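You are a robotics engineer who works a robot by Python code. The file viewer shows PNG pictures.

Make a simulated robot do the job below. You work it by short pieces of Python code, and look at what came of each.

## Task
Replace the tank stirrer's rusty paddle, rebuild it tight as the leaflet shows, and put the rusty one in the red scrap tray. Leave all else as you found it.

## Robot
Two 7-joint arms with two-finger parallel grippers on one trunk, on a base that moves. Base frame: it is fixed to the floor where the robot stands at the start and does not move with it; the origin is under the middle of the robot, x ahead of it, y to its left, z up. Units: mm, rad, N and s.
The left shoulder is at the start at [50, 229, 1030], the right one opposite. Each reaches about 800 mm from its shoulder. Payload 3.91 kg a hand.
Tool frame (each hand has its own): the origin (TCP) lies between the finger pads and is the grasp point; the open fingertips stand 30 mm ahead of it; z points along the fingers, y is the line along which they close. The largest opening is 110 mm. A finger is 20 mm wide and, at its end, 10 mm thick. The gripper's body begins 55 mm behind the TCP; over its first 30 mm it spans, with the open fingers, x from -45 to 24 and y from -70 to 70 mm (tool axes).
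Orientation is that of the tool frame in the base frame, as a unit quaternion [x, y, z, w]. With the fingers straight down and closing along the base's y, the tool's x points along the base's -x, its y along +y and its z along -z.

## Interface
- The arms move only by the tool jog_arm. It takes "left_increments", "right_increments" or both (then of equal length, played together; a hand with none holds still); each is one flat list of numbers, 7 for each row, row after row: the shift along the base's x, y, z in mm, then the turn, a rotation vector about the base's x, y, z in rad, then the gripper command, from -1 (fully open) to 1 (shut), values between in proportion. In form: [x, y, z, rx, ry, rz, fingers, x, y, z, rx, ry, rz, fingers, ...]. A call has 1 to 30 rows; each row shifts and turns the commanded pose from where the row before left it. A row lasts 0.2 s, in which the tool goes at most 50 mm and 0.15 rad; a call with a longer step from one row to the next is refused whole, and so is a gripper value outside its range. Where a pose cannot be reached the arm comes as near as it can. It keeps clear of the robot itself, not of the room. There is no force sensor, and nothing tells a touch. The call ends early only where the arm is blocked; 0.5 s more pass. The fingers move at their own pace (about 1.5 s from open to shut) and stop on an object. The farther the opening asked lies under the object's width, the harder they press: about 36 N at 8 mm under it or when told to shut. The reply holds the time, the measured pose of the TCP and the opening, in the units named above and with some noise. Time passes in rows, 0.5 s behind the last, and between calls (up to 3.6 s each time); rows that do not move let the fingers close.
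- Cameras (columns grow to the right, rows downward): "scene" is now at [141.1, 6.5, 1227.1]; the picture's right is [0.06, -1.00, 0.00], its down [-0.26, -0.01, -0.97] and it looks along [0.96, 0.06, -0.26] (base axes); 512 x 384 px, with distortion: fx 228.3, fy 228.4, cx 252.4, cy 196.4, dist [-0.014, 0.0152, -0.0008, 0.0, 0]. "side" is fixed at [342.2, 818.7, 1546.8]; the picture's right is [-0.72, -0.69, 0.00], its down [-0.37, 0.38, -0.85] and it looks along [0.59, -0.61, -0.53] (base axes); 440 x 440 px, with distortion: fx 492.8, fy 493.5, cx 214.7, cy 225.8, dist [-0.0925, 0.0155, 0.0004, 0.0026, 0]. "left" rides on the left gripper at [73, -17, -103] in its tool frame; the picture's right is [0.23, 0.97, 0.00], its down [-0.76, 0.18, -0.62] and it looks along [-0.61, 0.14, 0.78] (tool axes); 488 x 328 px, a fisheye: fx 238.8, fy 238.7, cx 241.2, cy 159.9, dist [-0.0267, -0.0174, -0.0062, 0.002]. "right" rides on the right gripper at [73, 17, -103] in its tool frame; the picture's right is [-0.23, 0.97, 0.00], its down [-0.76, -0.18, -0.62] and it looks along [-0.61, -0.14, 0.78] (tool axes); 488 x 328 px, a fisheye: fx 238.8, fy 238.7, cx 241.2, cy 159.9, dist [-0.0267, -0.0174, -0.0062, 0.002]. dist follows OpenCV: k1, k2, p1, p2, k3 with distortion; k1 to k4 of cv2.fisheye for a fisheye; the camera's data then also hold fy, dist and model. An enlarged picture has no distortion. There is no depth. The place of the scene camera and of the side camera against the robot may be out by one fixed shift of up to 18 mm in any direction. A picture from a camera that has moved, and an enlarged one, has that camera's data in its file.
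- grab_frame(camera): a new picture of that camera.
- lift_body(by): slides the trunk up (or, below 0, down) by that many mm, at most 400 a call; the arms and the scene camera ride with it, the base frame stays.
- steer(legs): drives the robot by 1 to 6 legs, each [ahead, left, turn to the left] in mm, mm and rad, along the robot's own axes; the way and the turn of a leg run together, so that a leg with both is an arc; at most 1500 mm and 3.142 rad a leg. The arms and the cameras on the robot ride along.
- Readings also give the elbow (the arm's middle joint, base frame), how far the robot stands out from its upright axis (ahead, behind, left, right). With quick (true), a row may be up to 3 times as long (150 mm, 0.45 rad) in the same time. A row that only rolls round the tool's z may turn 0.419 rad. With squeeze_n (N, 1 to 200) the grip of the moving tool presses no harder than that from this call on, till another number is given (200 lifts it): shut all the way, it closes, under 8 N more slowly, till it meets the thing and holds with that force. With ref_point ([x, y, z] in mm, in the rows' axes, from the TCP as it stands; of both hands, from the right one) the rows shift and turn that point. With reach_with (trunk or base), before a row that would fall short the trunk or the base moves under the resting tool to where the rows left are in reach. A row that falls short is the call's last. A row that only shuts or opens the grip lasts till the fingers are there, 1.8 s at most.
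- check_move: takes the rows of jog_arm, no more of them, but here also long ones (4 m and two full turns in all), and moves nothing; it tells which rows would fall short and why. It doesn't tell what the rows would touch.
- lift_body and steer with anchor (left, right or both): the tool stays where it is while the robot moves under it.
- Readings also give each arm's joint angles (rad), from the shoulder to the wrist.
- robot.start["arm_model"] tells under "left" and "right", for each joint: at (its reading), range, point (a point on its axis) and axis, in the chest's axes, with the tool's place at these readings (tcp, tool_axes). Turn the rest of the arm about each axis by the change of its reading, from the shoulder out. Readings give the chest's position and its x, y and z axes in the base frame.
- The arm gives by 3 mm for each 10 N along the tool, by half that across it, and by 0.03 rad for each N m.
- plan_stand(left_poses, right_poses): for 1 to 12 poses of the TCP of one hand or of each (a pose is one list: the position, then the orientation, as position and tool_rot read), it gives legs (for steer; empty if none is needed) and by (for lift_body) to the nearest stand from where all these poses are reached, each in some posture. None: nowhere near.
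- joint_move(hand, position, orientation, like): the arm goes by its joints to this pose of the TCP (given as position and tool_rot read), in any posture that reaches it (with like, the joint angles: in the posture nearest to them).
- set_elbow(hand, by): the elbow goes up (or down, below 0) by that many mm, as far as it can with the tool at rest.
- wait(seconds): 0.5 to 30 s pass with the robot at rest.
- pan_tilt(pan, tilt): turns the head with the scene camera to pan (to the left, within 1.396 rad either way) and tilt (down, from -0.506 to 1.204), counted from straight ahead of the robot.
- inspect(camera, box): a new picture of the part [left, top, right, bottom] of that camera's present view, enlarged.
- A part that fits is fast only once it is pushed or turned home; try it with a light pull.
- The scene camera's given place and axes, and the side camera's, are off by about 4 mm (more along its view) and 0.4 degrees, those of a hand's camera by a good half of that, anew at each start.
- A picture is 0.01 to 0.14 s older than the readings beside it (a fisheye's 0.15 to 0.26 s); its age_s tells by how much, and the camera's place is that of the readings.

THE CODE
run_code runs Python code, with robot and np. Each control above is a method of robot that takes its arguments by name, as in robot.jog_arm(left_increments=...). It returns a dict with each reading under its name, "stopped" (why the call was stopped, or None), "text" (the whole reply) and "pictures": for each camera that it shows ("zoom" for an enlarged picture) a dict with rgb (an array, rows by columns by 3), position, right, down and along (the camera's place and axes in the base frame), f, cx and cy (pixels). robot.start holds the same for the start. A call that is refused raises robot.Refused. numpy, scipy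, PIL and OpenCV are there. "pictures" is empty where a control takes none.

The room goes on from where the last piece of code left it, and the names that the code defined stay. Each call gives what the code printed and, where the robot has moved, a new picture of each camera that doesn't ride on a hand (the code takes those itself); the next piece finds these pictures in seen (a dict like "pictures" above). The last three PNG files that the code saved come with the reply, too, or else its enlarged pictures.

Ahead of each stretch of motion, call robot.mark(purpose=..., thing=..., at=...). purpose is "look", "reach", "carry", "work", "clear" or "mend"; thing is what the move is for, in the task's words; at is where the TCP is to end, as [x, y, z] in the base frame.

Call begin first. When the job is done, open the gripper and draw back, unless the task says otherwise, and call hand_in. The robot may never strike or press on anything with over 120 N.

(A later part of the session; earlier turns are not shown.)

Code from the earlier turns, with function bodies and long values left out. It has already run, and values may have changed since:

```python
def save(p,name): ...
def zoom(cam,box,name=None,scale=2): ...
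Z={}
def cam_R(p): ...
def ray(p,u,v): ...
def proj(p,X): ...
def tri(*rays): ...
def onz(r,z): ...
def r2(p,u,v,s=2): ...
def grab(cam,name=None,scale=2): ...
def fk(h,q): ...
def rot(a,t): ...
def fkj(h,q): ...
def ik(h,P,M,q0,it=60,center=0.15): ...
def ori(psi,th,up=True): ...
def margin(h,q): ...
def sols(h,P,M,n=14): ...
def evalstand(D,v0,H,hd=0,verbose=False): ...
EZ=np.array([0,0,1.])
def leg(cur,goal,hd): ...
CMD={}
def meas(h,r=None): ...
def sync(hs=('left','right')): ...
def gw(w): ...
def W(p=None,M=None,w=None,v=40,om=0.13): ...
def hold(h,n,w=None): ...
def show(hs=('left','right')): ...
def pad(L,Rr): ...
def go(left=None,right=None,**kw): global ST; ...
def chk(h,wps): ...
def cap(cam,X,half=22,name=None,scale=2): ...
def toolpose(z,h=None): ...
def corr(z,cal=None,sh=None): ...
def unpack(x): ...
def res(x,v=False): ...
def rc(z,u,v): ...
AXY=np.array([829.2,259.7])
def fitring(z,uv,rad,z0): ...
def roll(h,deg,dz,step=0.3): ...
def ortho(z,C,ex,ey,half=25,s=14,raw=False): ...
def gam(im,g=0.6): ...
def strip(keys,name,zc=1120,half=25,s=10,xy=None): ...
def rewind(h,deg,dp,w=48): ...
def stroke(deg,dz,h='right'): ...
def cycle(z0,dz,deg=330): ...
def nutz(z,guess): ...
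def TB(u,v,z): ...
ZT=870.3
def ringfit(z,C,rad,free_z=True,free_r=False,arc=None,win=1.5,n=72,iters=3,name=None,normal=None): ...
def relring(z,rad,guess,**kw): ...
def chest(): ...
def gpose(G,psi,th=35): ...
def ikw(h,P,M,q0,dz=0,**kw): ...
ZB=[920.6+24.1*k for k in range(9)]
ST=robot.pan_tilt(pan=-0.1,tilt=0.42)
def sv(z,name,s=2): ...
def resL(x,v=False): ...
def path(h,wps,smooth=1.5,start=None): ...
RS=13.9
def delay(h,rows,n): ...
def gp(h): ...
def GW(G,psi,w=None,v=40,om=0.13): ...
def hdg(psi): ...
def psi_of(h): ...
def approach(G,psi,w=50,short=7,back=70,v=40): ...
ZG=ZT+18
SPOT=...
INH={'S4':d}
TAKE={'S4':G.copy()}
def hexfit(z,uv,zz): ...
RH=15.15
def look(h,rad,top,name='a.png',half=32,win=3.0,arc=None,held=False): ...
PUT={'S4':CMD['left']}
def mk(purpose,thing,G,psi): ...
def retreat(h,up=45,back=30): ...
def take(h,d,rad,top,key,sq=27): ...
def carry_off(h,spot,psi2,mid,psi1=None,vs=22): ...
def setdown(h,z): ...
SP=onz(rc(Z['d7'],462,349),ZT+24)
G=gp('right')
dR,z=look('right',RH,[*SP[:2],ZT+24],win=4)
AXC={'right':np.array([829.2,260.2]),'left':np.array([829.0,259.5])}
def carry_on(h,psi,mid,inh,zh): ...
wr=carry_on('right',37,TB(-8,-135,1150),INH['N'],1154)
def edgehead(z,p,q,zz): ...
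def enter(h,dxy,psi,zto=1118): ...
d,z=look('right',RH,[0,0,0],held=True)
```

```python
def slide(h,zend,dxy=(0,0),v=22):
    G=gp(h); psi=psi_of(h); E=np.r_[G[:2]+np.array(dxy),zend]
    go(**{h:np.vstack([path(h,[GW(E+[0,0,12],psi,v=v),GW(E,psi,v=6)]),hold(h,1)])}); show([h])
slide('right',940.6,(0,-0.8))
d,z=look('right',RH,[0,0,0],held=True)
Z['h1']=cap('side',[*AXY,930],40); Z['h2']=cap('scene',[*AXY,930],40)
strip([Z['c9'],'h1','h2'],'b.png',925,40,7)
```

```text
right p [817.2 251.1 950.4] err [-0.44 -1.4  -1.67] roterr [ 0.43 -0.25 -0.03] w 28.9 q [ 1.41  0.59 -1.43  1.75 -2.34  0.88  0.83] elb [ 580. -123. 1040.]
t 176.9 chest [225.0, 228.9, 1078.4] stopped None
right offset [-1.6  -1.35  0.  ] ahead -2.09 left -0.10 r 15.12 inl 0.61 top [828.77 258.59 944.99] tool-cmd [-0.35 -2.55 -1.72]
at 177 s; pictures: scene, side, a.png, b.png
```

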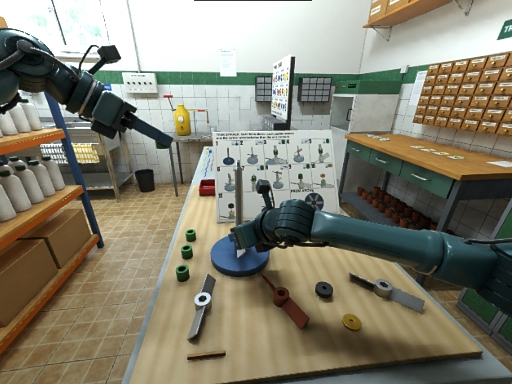

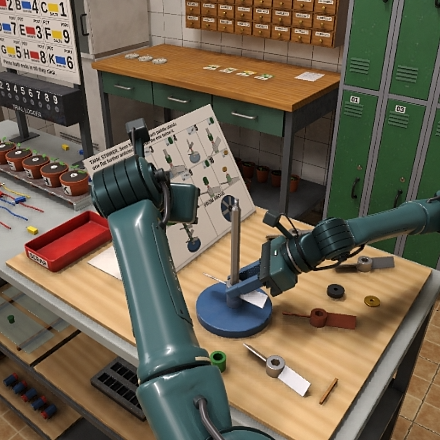

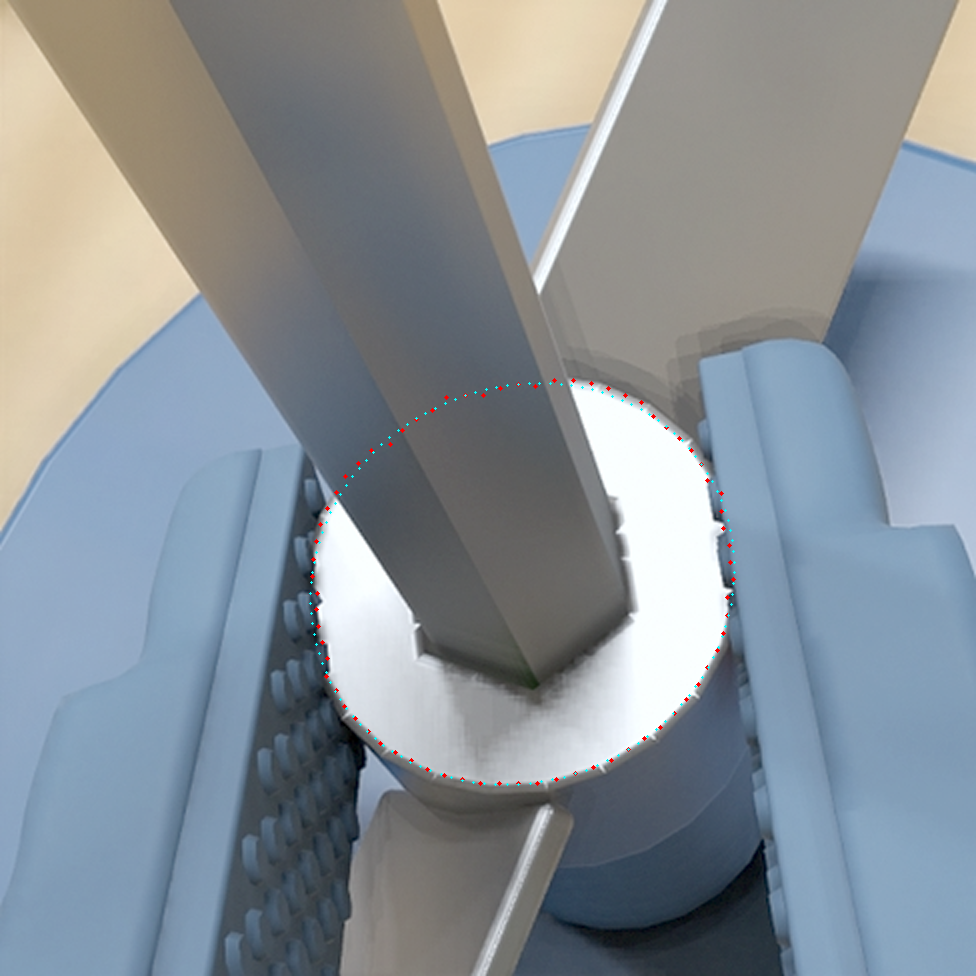

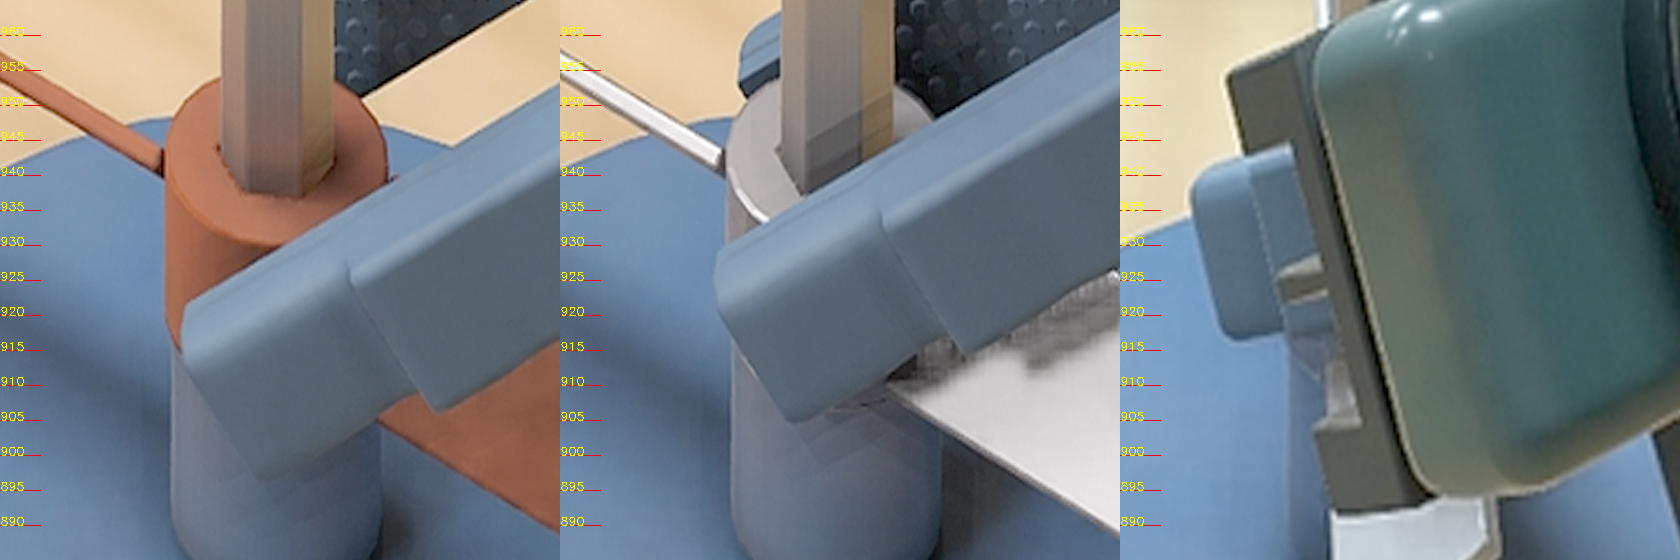

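```python
def back_off(h,back=70):
    G=gp(h); psi=psi_of(h); zt=CMD[h][1][:,2]; return [GW(G-15*zt,psi,None,12),GW(G-back*zt,psi,None,26)]
def putG(k): p,M=PUT[k]; return p+20*M[:,2]
mk('clear','new paddle',gp('right')+[-45,-35,40],37)
go(right=hold('right',1,50))
mk('carry','bottom spacer',[*AXY,ZB[1]+18],-55)
wr=back_off('right')+[GW(TB(-115,-200,985),62,v=38)]+approach(putG('P2')+[0,-0.8,0.5],80,w=50,short=3,v=32)
o=np.r_[INH['S1'][:2],0]; T=np.r_[AXC['left'],1149]-o
wl=[GW([T[0]-5,T[1]+35,1172],-55,v=28),GW([*T[:2],1163],-55,v=16),GW(T,-55,v=9)]
chk('right',wr)
Rr=path('right',wr); L=path('left',wl); print(len(Rr),len(L))
go(right=Rr,left=np.vstack([delay('left',L,len(Rr)-len(L)-1),hold('left',1)])); show()
dR,z=look('right',RH,SPOT['P2']+[0,0,ZT+24],name='c.png')
d,z=look('left',RS,[0,0,0],held=True,half=45)
Z['h2']=cap('scene',[*AXY,1130],40); Z['h3']=cap('scene',[*AXY,930],40)
strip(['h2'],'b.png',1135,40,10)
```

```text
every row is in reach
19 10
left p [ 821.1  271.3 1158.8] err [ 0.62 -0.49 -1.67] roterr [ 0.27 -0.12  0.27] w 25.3 q [ 1.89  0.38 -1.45  1.24 -1.2   0.94 -0.19] elb [ 517.  587. 1173.]
right p [711.7 -65.2 901.5] err [-0.33  0.44 -2.49] roterr [-0.02  0.31 -0.08] w 49.9 q [ 1.12  1.41 -1.27  1.61 -0.69  1.1  -1.4 ] elb [ 398. -289. 1052.]
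t 181.9 chest [225.3, 228.9, 1078.8] stopped None
right offset [ 0.2   3.96 -0.58] ahead 3.94 left 0.47 r 15.12 inl 0.92 top [716.15 -46.43 894.3 ] tool-cmd [ 1.17 -0.88 -3.62]
left offset [-0.99  1.42 -0.  ] ahead -1.73 left 0.01 r 13.90 inl 0.61 top [ 829.11  261.48 1155.53] tool-cmd [0.12 1.59 0.56]
at 182 s; pictures: scene, side, c.png, a.png, b.png
```

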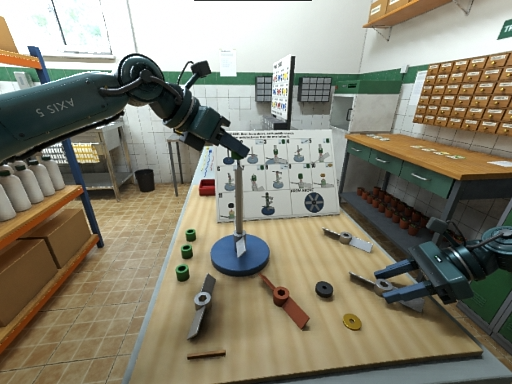

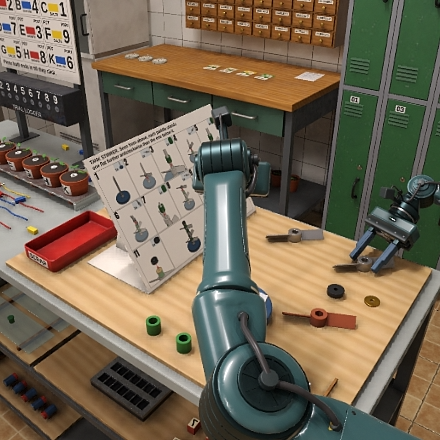

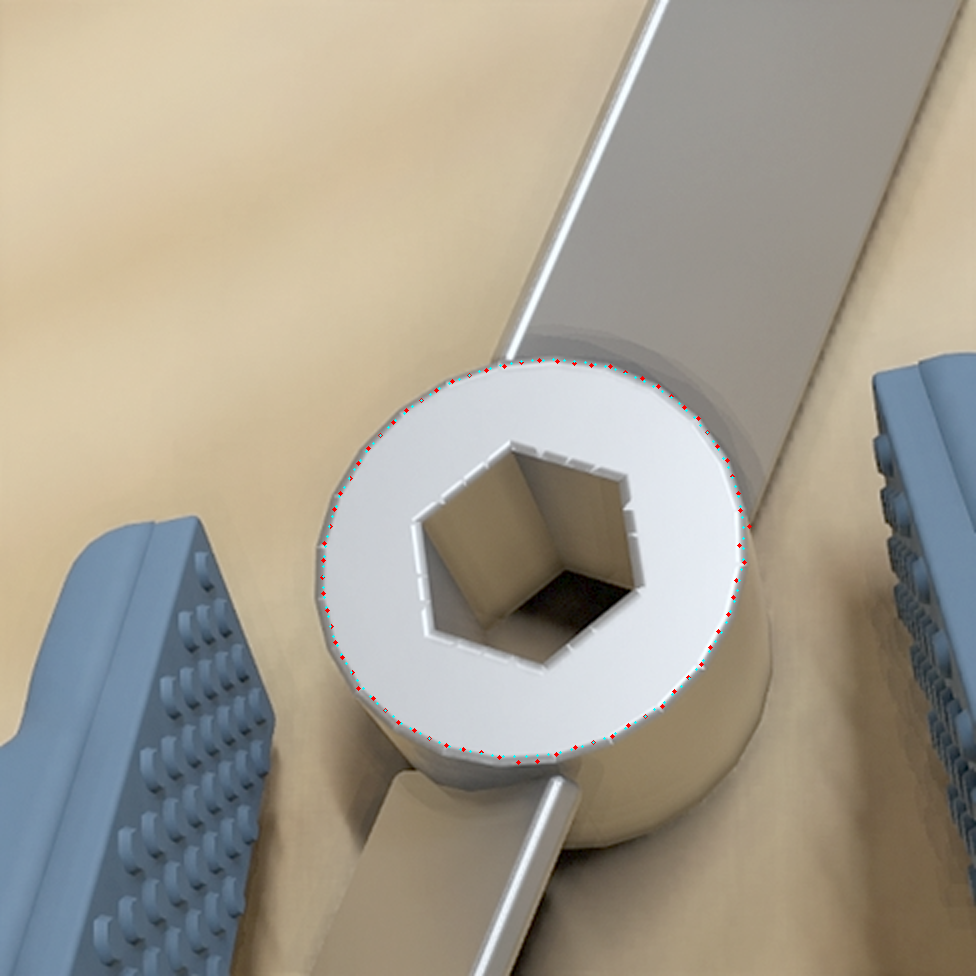

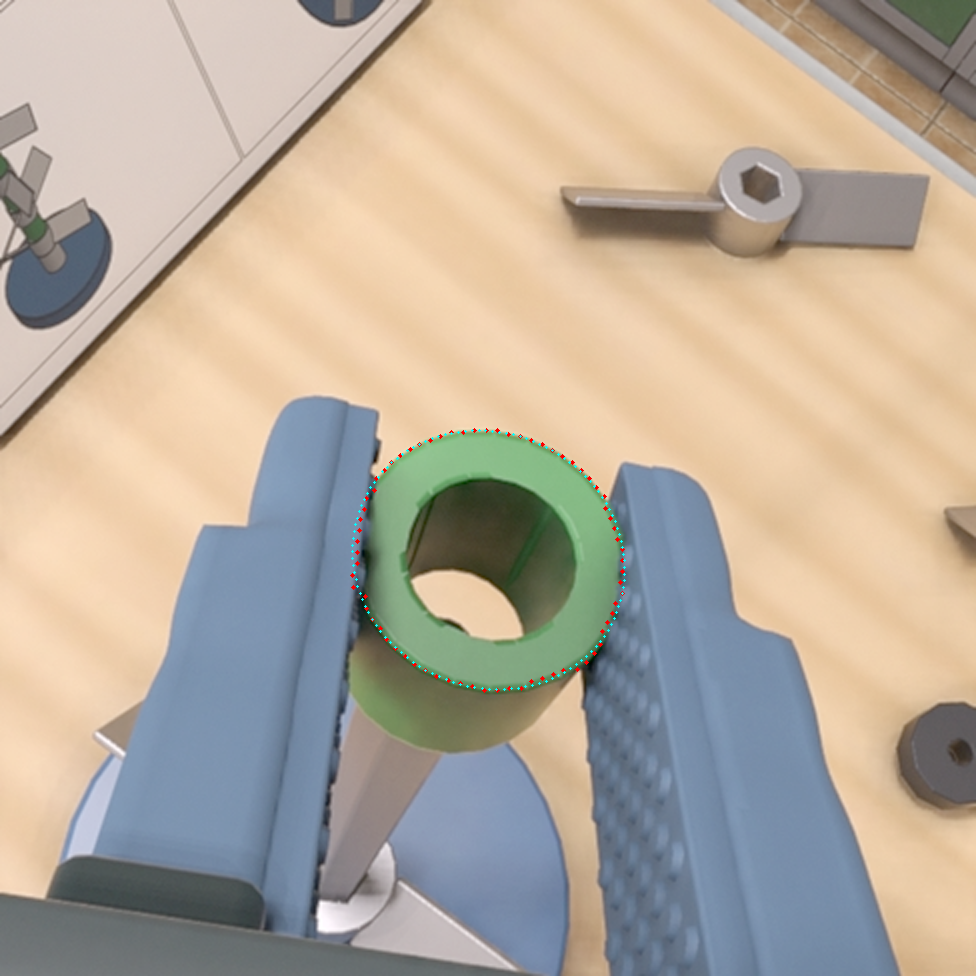

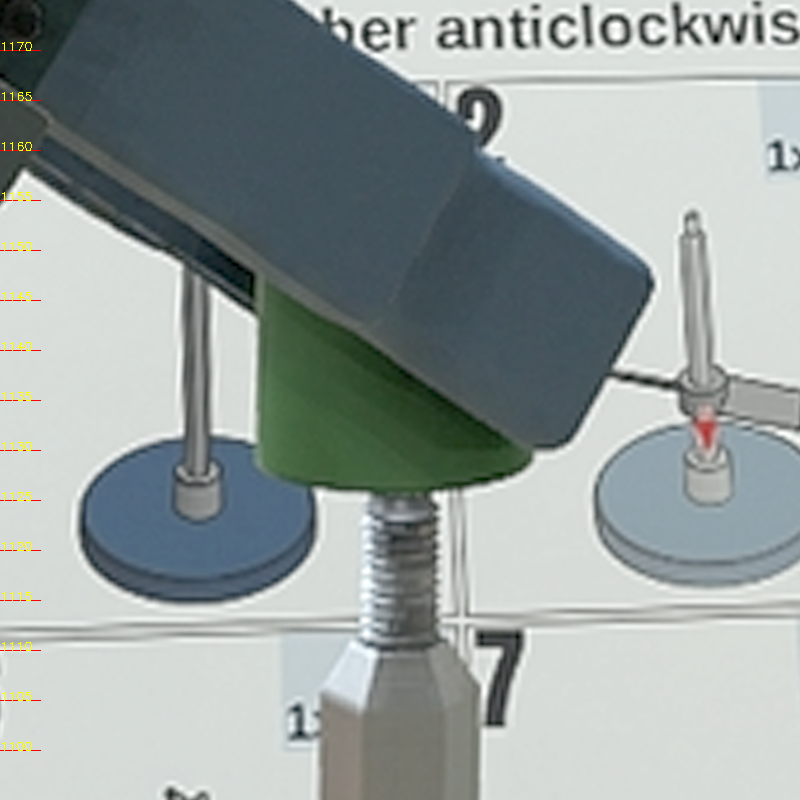

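```python
AXV={'left':np.array([830.2,260.7]),'right':np.array([829.3,259.5])}
def enter_rows(h,dxy,zto):
    G=gp(h)+np.r_[dxy,0]; psi=psi_of(h)
    return np.vstack([path(h,[GW(G+[0,0,-2],psi,v=4),GW([*G[:2],zto],psi,v=9)]),hold(h,1)])
def zerr(h): return meas(h)[0][2]-CMD[h][0][2]
go(left=enter_rows('left',[1.0,-0.6],1115),right=path('right',[W(CMD['right'][0]+dR*[0.8,0.8,1],v=4)])); show()
d,z=look('left',RS,[0,0,0],held=True,name=None)
assert zerr('left')<4 and np.abs(d-INH['S1']).max()<1.2
print(TAKE['S1'])
slide('left',TAKE['S1'][2]-0.8)
d,z=look('left',RS,[0,0,0],held=True)
dR,z=look('right',RH,SPOT['P2']+[0,0,ZT+24],name=None)
Z['h2']=cap('scene',[*AXY,950],40)
strip(['h3','h2'],'b.png',945,40,8)
```

```text
left p [ 821.1  269.7 1127.2] err [-0.38 -1.49  0.73] roterr [ 0.23 -0.21  0.29] w 25.3 q [ 1.84  0.41 -1.47  1.3  -1.24  0.88 -0.17] elb [ 520.  596. 1157.]
right p [712.  -63.3 900.7] err [-0.19 -0.83 -2.71] roterr [0.09 0.34 0.02] w 49.9 q [ 1.12  1.41 -1.27  1.62 -0.69  1.1  -1.4 ] elb [ 399. -287. 1054.]
t 183.4 chest [225.3, 228.8, 1078.8] stopped None
left offset [-1.13  1.37  0.  ] ahead -1.77 left -0.12 r 13.98 inl 0.65 top [ 829.32  260.85 1122.45] tool-cmd [-0.54  1.61  1.47]
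[830.34 259.56 960.73]
left p [821.4 270.6 973.4] err [-0.08 -0.59  2.  ] roterr [ 0.2  -0.14  0.09] w 25.3 q [ 1.6   0.46 -1.61  1.44 -1.41  0.6  -0.17] elb [ 522.  612. 1089.]
t 185.7 chest [225.7, 227.7, 1079.0] stopped None
left offset [-1.44  0.83 -0.  ] ahead -1.51 left -0.70 r 14.12 inl 0.43 top [831.08 260.29 968.46] tool-cmd [1.57 1.62 2.55]
right offset [ 0.55  1.2  -0.86] ahead 1.27 left -0.34 r 15.30 inl 0.89 top [716.47 -48.44 894.3 ] tool-cmd [ 0.99 -3.3  -2.76]
at 186 s; pictures: scene, side, a.png, b.png
```

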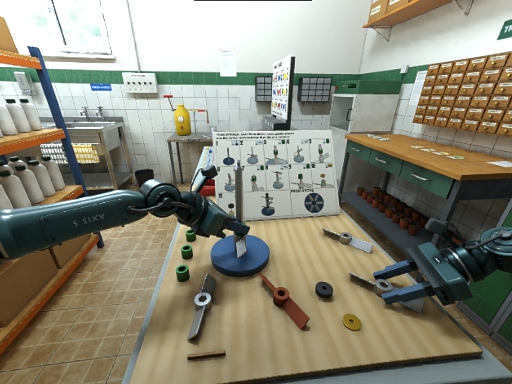

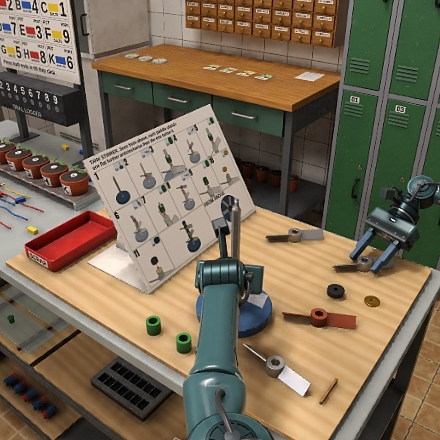

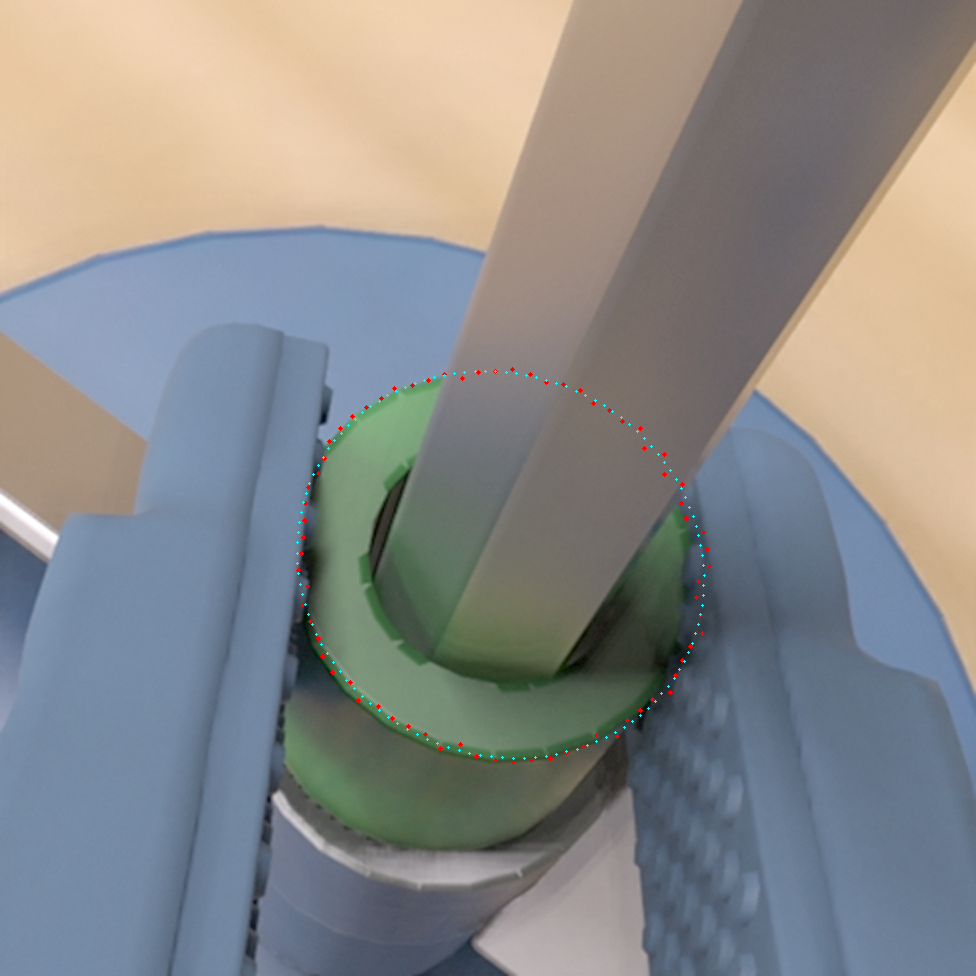

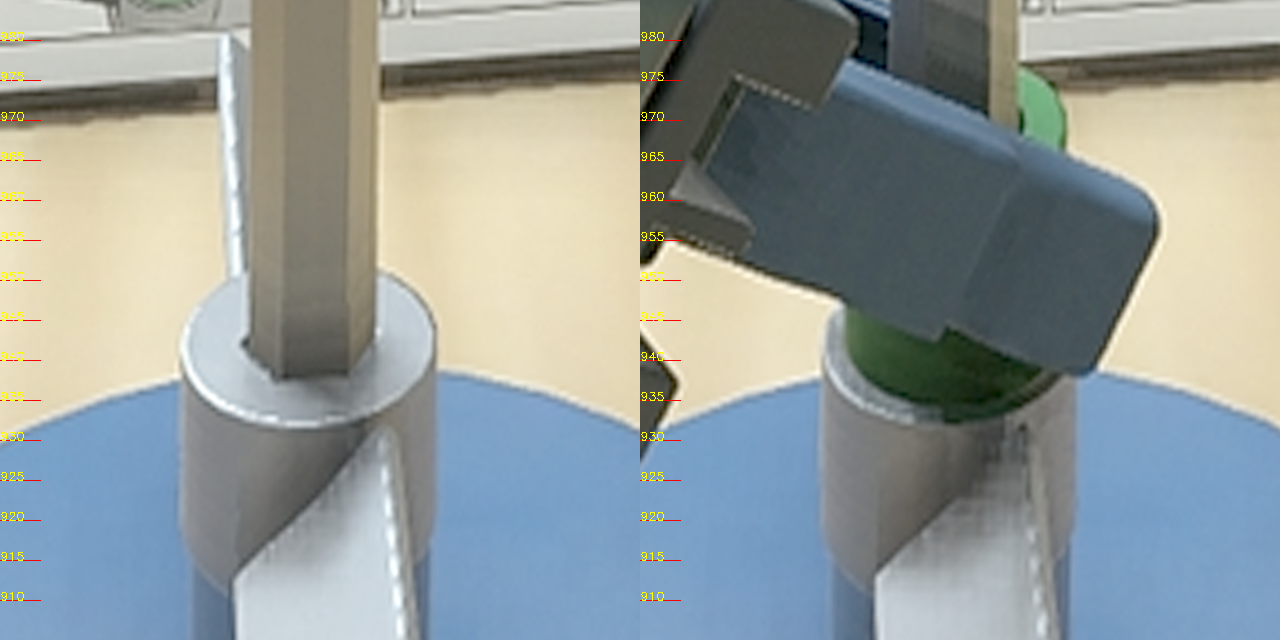

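```python
mk('carry','second paddle',[*AXY,ZB[2]+18],97)
go(left=hold('left',1,48),right=hold('right',1,0),squeeze_n=30); print(ST['left_width'],ST['right_width'])
assert 26<ST['right_width']<31
d,z=look('right',RH,[0,0,0],held=True,name=None); INH['P2']=d
AXC['right']=np.array([829.0,261.0]); AXC['left']=np.array([829.5,259.3])
wr=carry_on('right',97,TB(-50,-140,1150),INH['P2'],1155)
wl=back_off('left')+[GW(TB(-65,150,985),-55,v=32)]+approach(putG('S2')+[0.3,-0.5,0.7],-55,w=48,short=3,v=26)
chk('right',wr); chk('left',wl)
Rr=path('right',wr); L=path('left',wl); print(len(Rr),len(L))
go(right=np.vstack([Rr,hold('right',1)]),left=L); show()
assert ST['right_width']>24
dL,z=look('left',RS,SPOT['S2']+[0,0,ZT+25.5],name='c.png')
d,z=look('right',RH,[0,0,0],held=True,half=45)
Z['h1']=cap('side',[*AXY,1130],40); Z['h2']=cap('scene',[*AXY,1130],40)
strip(['h1','h2'],'b.png',1135,40,10)
```

```text
48.2 28.8
right offset [0.37 0.58 0.  ] ahead 0.63 left -0.27 r 15.16 inl 0.76 top [716.46 -49.09 895.13] tool-cmd [ 1.14 -3.33 -2.78]
every row is in reach
every row is in reach
19 15
left p [742.4 399.1 903.4] err [-0.44 -2.3   0.91] roterr [ 0.2  -0.14  0.09] w 48.2 q [ 1.48  0.93 -1.65  1.79 -1.33  0.51 -0.4 ] elb [ 425.  720. 1055.]
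right p [ 830.2  245.9 1163.3] err [-0.61  1.82 -3.17] roterr [-0.18  0.2  -0.03] w 28.8 q [ 1.81  0.26 -1.25  0.65 -0.87  1.53 -1.01] elb [ 598.  -23. 1153.]
t 191.3 chest [226.2, 228.4, 1074.4] stopped None
left offset [ 1.32 -2.26 -2.66] ahead 2.60 left -0.24 r 14.13 inl 0.96 top [753.79 385.   895.8 ] tool-cmd [ 0.12 -0.83  1.46]
right offset [0.15 0.64 0.  ] ahead 0.61 left -0.23 r 15.20 inl 0.74 top [ 830.31  262.27 1159.01] tool-cmd [ 1.46  1.31 -1.98]
at 191 s; pictures: scene, side, c.png, a.png, b.png
```

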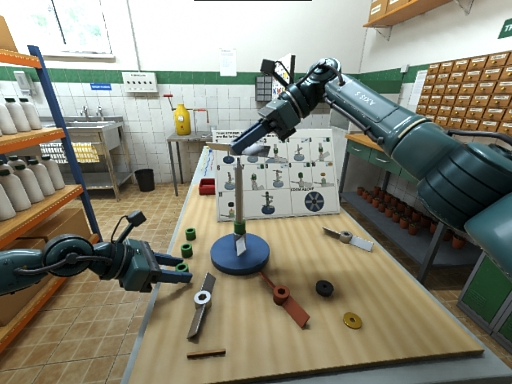

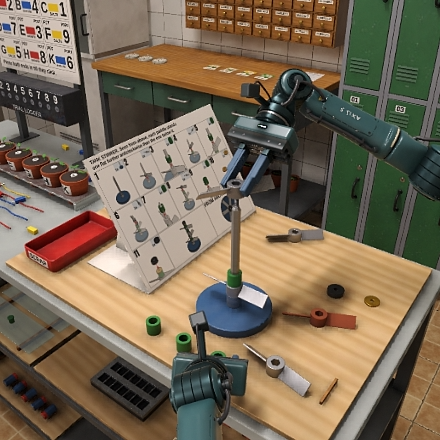

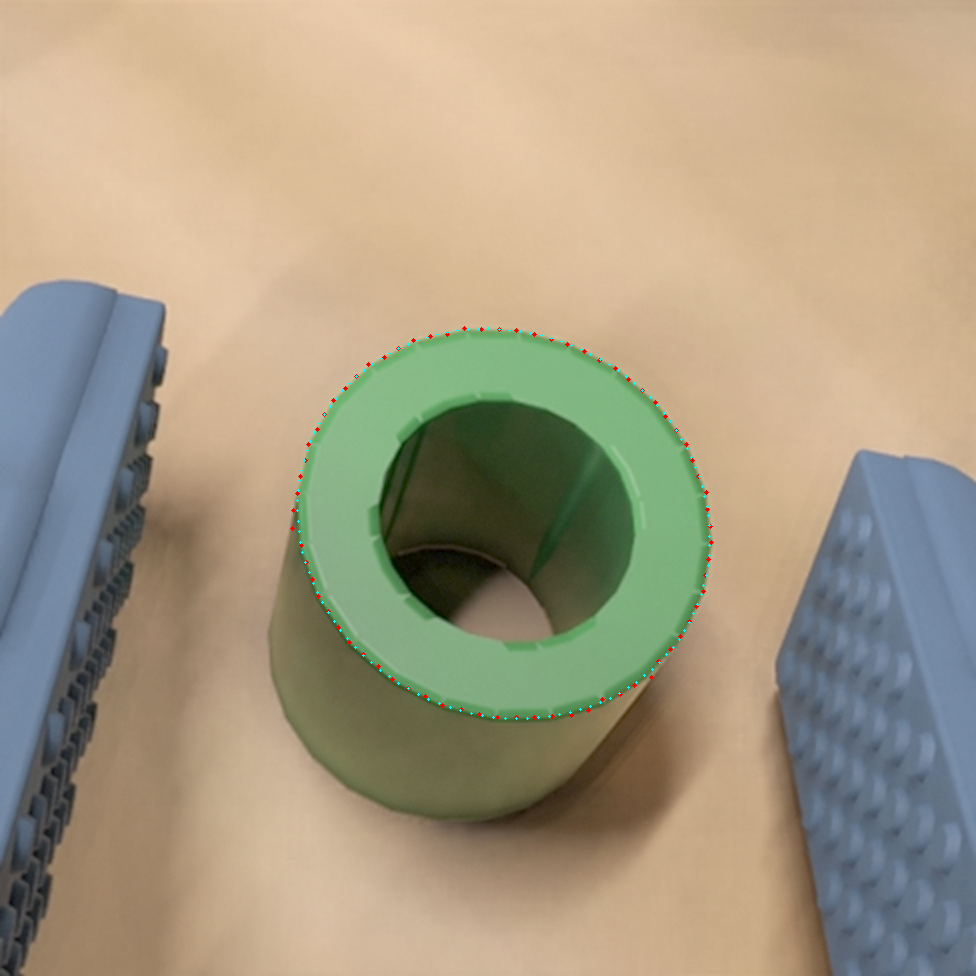

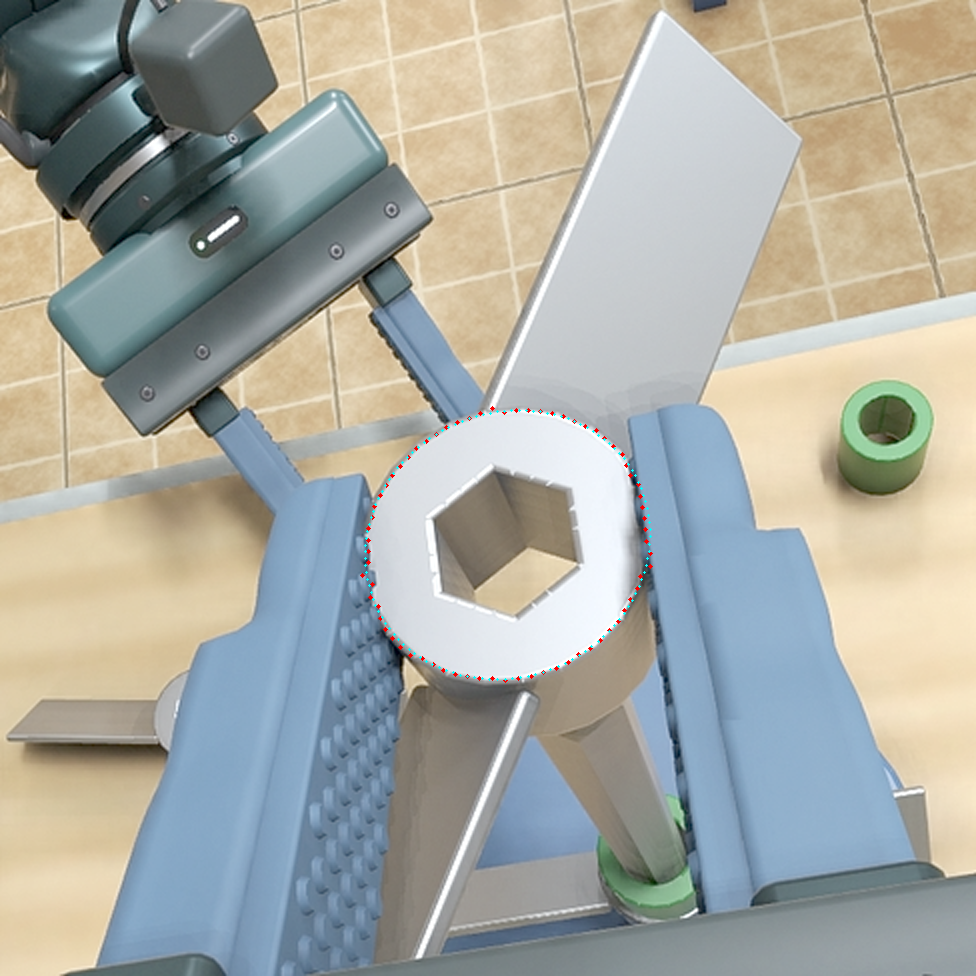

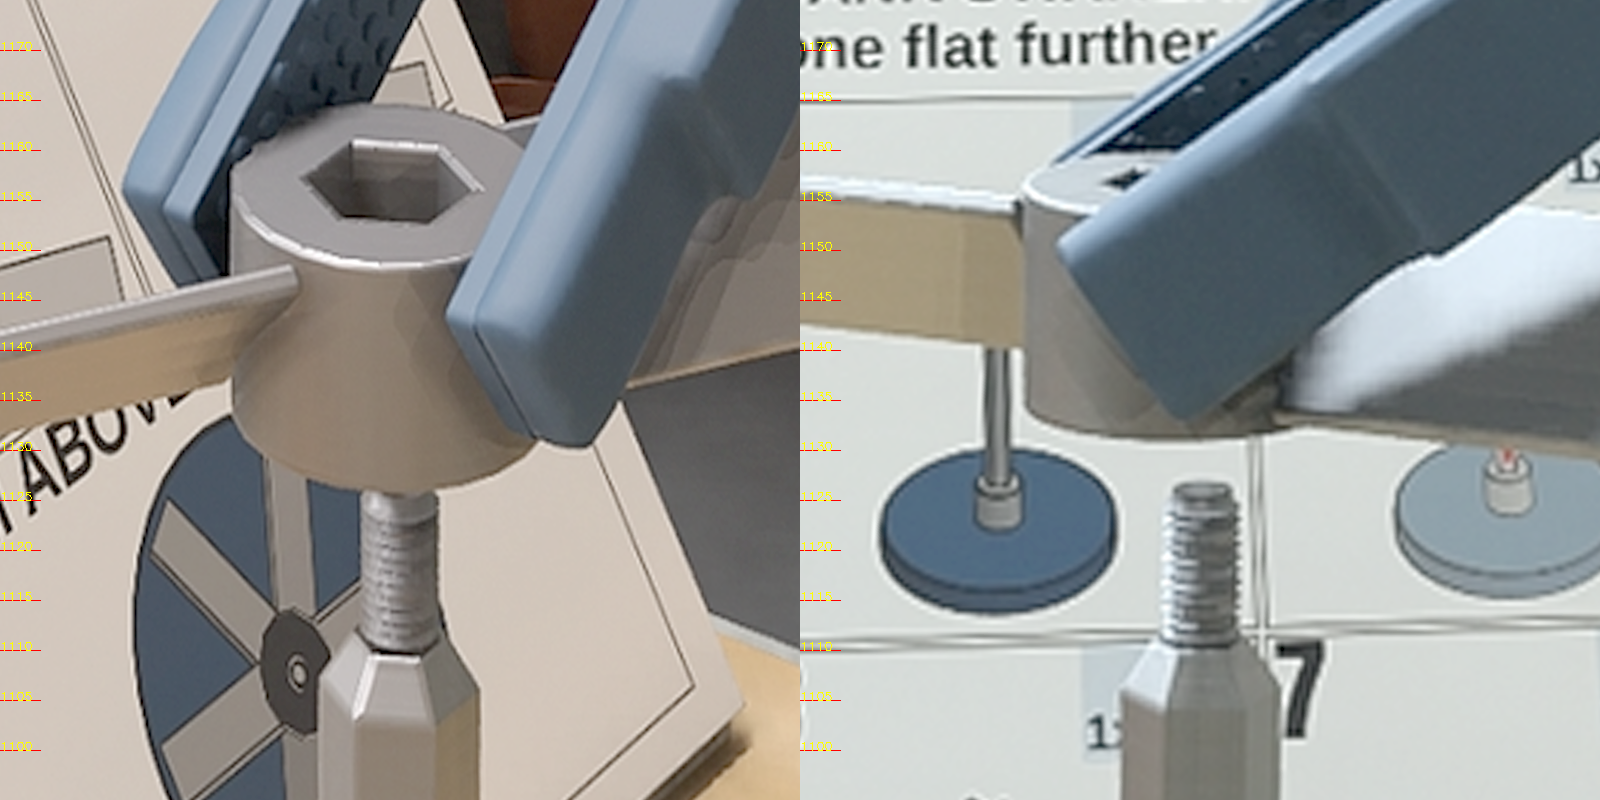

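```python
print('heading',edgehead(z,(490,408),(660,15),1157))
go(right=enter_rows('right',[-0.2,-1.9],1118),left=path('left',[W(CMD['left'][0]+dL*[0.8,0.8,0.6],v=4)])); show()
d,z=look('right',RH,[0,0,0],held=True,name=None)
assert zerr('right')<1 and np.abs(d-INH['P2']).max()<1.2
print(TAKE['P2'])
slide('right',TAKE['P2'][2]-0.8,(-0.4,0.5))
d,z=look('right',RH,[0,0,0],held=True)
dL,z=look('left',RS,SPOT['S2']+[0,0,ZT+25.5],name=None)
Z['h1']=cap('side',[*AXY,975],40)
strip(['c8','h1'],'b.png',970,40,8)
```

```text
heading 67.57251885297158
left p [744.3 398.6 901.1] err [ 0.41 -1.    0.2 ] roterr [ 0.18 -0.07  0.22] w 48.2 q [ 1.47  0.92 -1.65  1.78 -1.34  0.5  -0.4 ] elb [ 425.  714. 1059.]
right p [ 830.8  242.4 1126.7] err [ 0.19  0.22 -2.77] roterr [ 0.19  0.22 -0.03] w 28.8 q [ 1.73  0.34 -1.27  0.8  -0.87  1.45 -1.02] elb [ 600.  -47. 1132.]
t 193.0 chest [226.3, 227.3, 1077.9] stopped None
right offset [-0.01  0.56  0.  ] ahead 0.55 left -0.06 r 15.29 inl 0.50 top [ 829.18  258.8  1120.67] tool-cmd [ 0.68 -0.19 -3.34]
[827.91 261.2  989.82]
right p [830.1 243.6 997.8] err [-0.11  0.92 -2.69] roterr [ 0.09  0.04 -0.22] w 28.8 q [ 1.49  0.43 -1.29  0.99 -0.92  1.26 -1.11] elb [ 600.  -75. 1059.]
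t 195.1 chest [226.4, 227.3, 1077.9] stopped None
right offset [0.09 0.47 0.  ] ahead 0.46 left -0.15 r 15.18 inl 0.53 top [828.31 259.14 993.59] tool-cmd [ 0.07 -0.29 -1.46]
left offset [-0.61 -0.88 -1.28] ahead 0.36 left -1.01 r 14.15 inl 0.96 top [754.04 385.28 895.8 ] tool-cmd [ 1.27 -0.1   1.67]
at 195 s; pictures: scene, side, a.png, b.png
```

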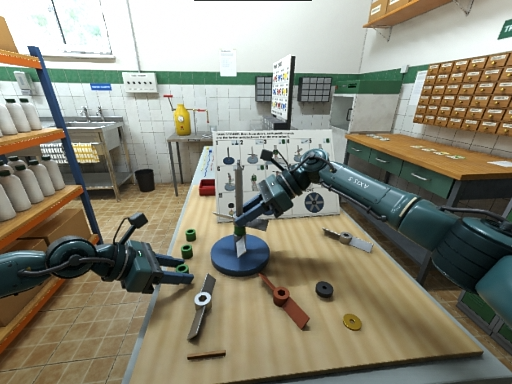

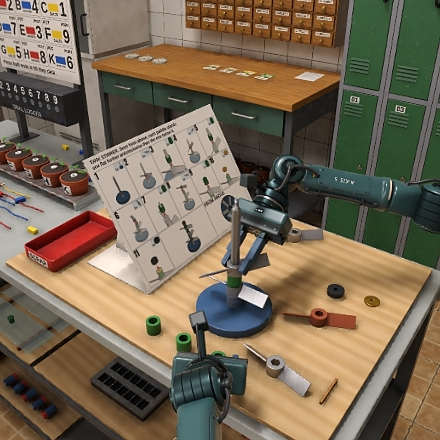

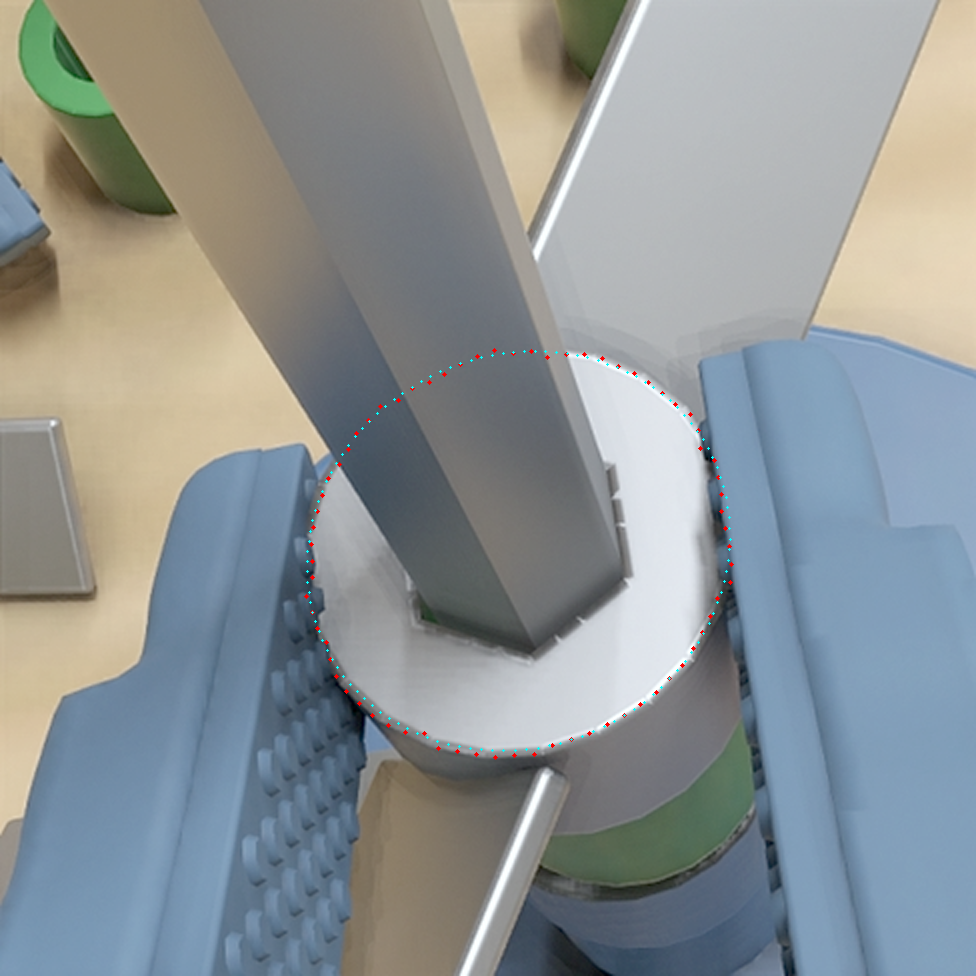

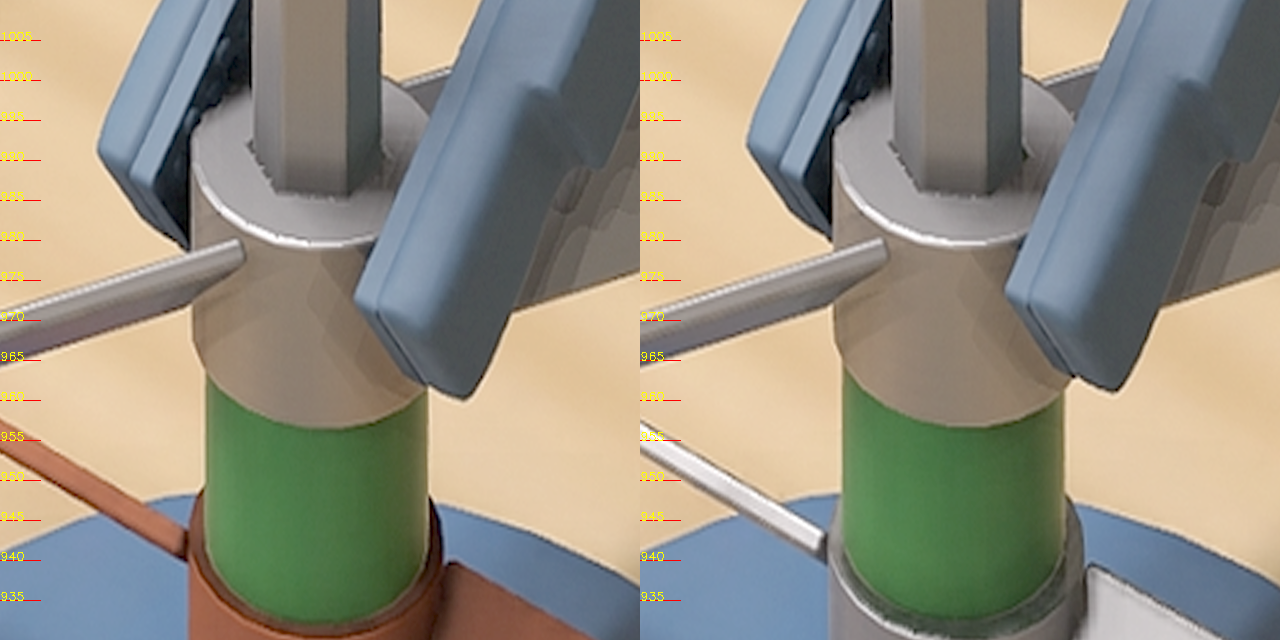

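```python
mk('carry','third spacer',[*AXY,ZB[3]+18],-55)
go(left=hold('left',1,0),right=hold('right',1,50),squeeze_n=25); print(ST['left_width'],ST['right_width'])
assert 23<ST['left_width']<29
d,z=look('left',RS,[0,0,0],held=True,name=None); INH['S2']=d
AXC['left']=np.array([829.8,259.2])
wl=carry_on('left',-55,TB(-45,115,1150),INH['S2'],1152)
P4G=np.array([896.2,-33.5,ZG+3])
wr=back_off('right')+[GW(TB(15,-260,1000),82,v=34)]+approach(P4G,77.5,w=50,short=3,v=28)
chk('right',wr); chk('left',wl)
Rr=path('right',wr); L=path('left',wl); print(len(Rr),len(L))
go(left=np.vstack([L,hold('left',1)]),right=Rr); show()
assert ST['left_width']>20
dR,z=look('right',RH,[897,-35,ZT+24],name='c.png')
d,z=look('left',RS,[0,0,0],held=True,half=45)
Z['h2']=cap('scene',[*AXY,1130],40)
strip(['h2'],'b.png',1135,40,10)
```

```text
25.3 49.9
left offset [-0.25  0.13  0.  ] ahead -0.25 left -0.13 r 14.00 inl 0.75 top [754.27 386.13 897.  ] tool-cmd [ 1.15 -0.25  1.59]
every row is in reach
every row is in reach
19 16
left p [ 820.6  271.  1163.6] err [-0.05 -1.49  0.13] roterr [ 0.09 -0.14 -0.01] w 25.2 q [ 1.89  0.38 -1.45  1.23 -1.2   0.94 -0.19] elb [ 515.  588. 1174.]
right p [892.1 -52.4 901.4] err [-0.02 -0.51 -3.09] roterr [-0.1   0.21  0.16] w 49.9 q [ 1.34  0.7  -1.21  0.51 -0.88  1.45 -1.55] elb [ 563. -153. 1032.]
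t 200.5 chest [225.9, 228.4, 1079.9] stopped None
right offset [ 1.12  3.39 -2.27] ahead 3.55 left -0.36 r 15.19 inl 0.94 top [898.26 -33.69 894.3 ] tool-cmd [ 1.51 -1.18 -2.43]
left offset [-0.16  0.17 -0.  ] ahead -0.23 left -0.03 r 13.96 inl 0.71 top [ 831.67  260.07 1159.13] tool-cmd [1.68 0.77 1.1 ]
at 200 s; pictures: scene, side, c.png, a.png, b.png
```

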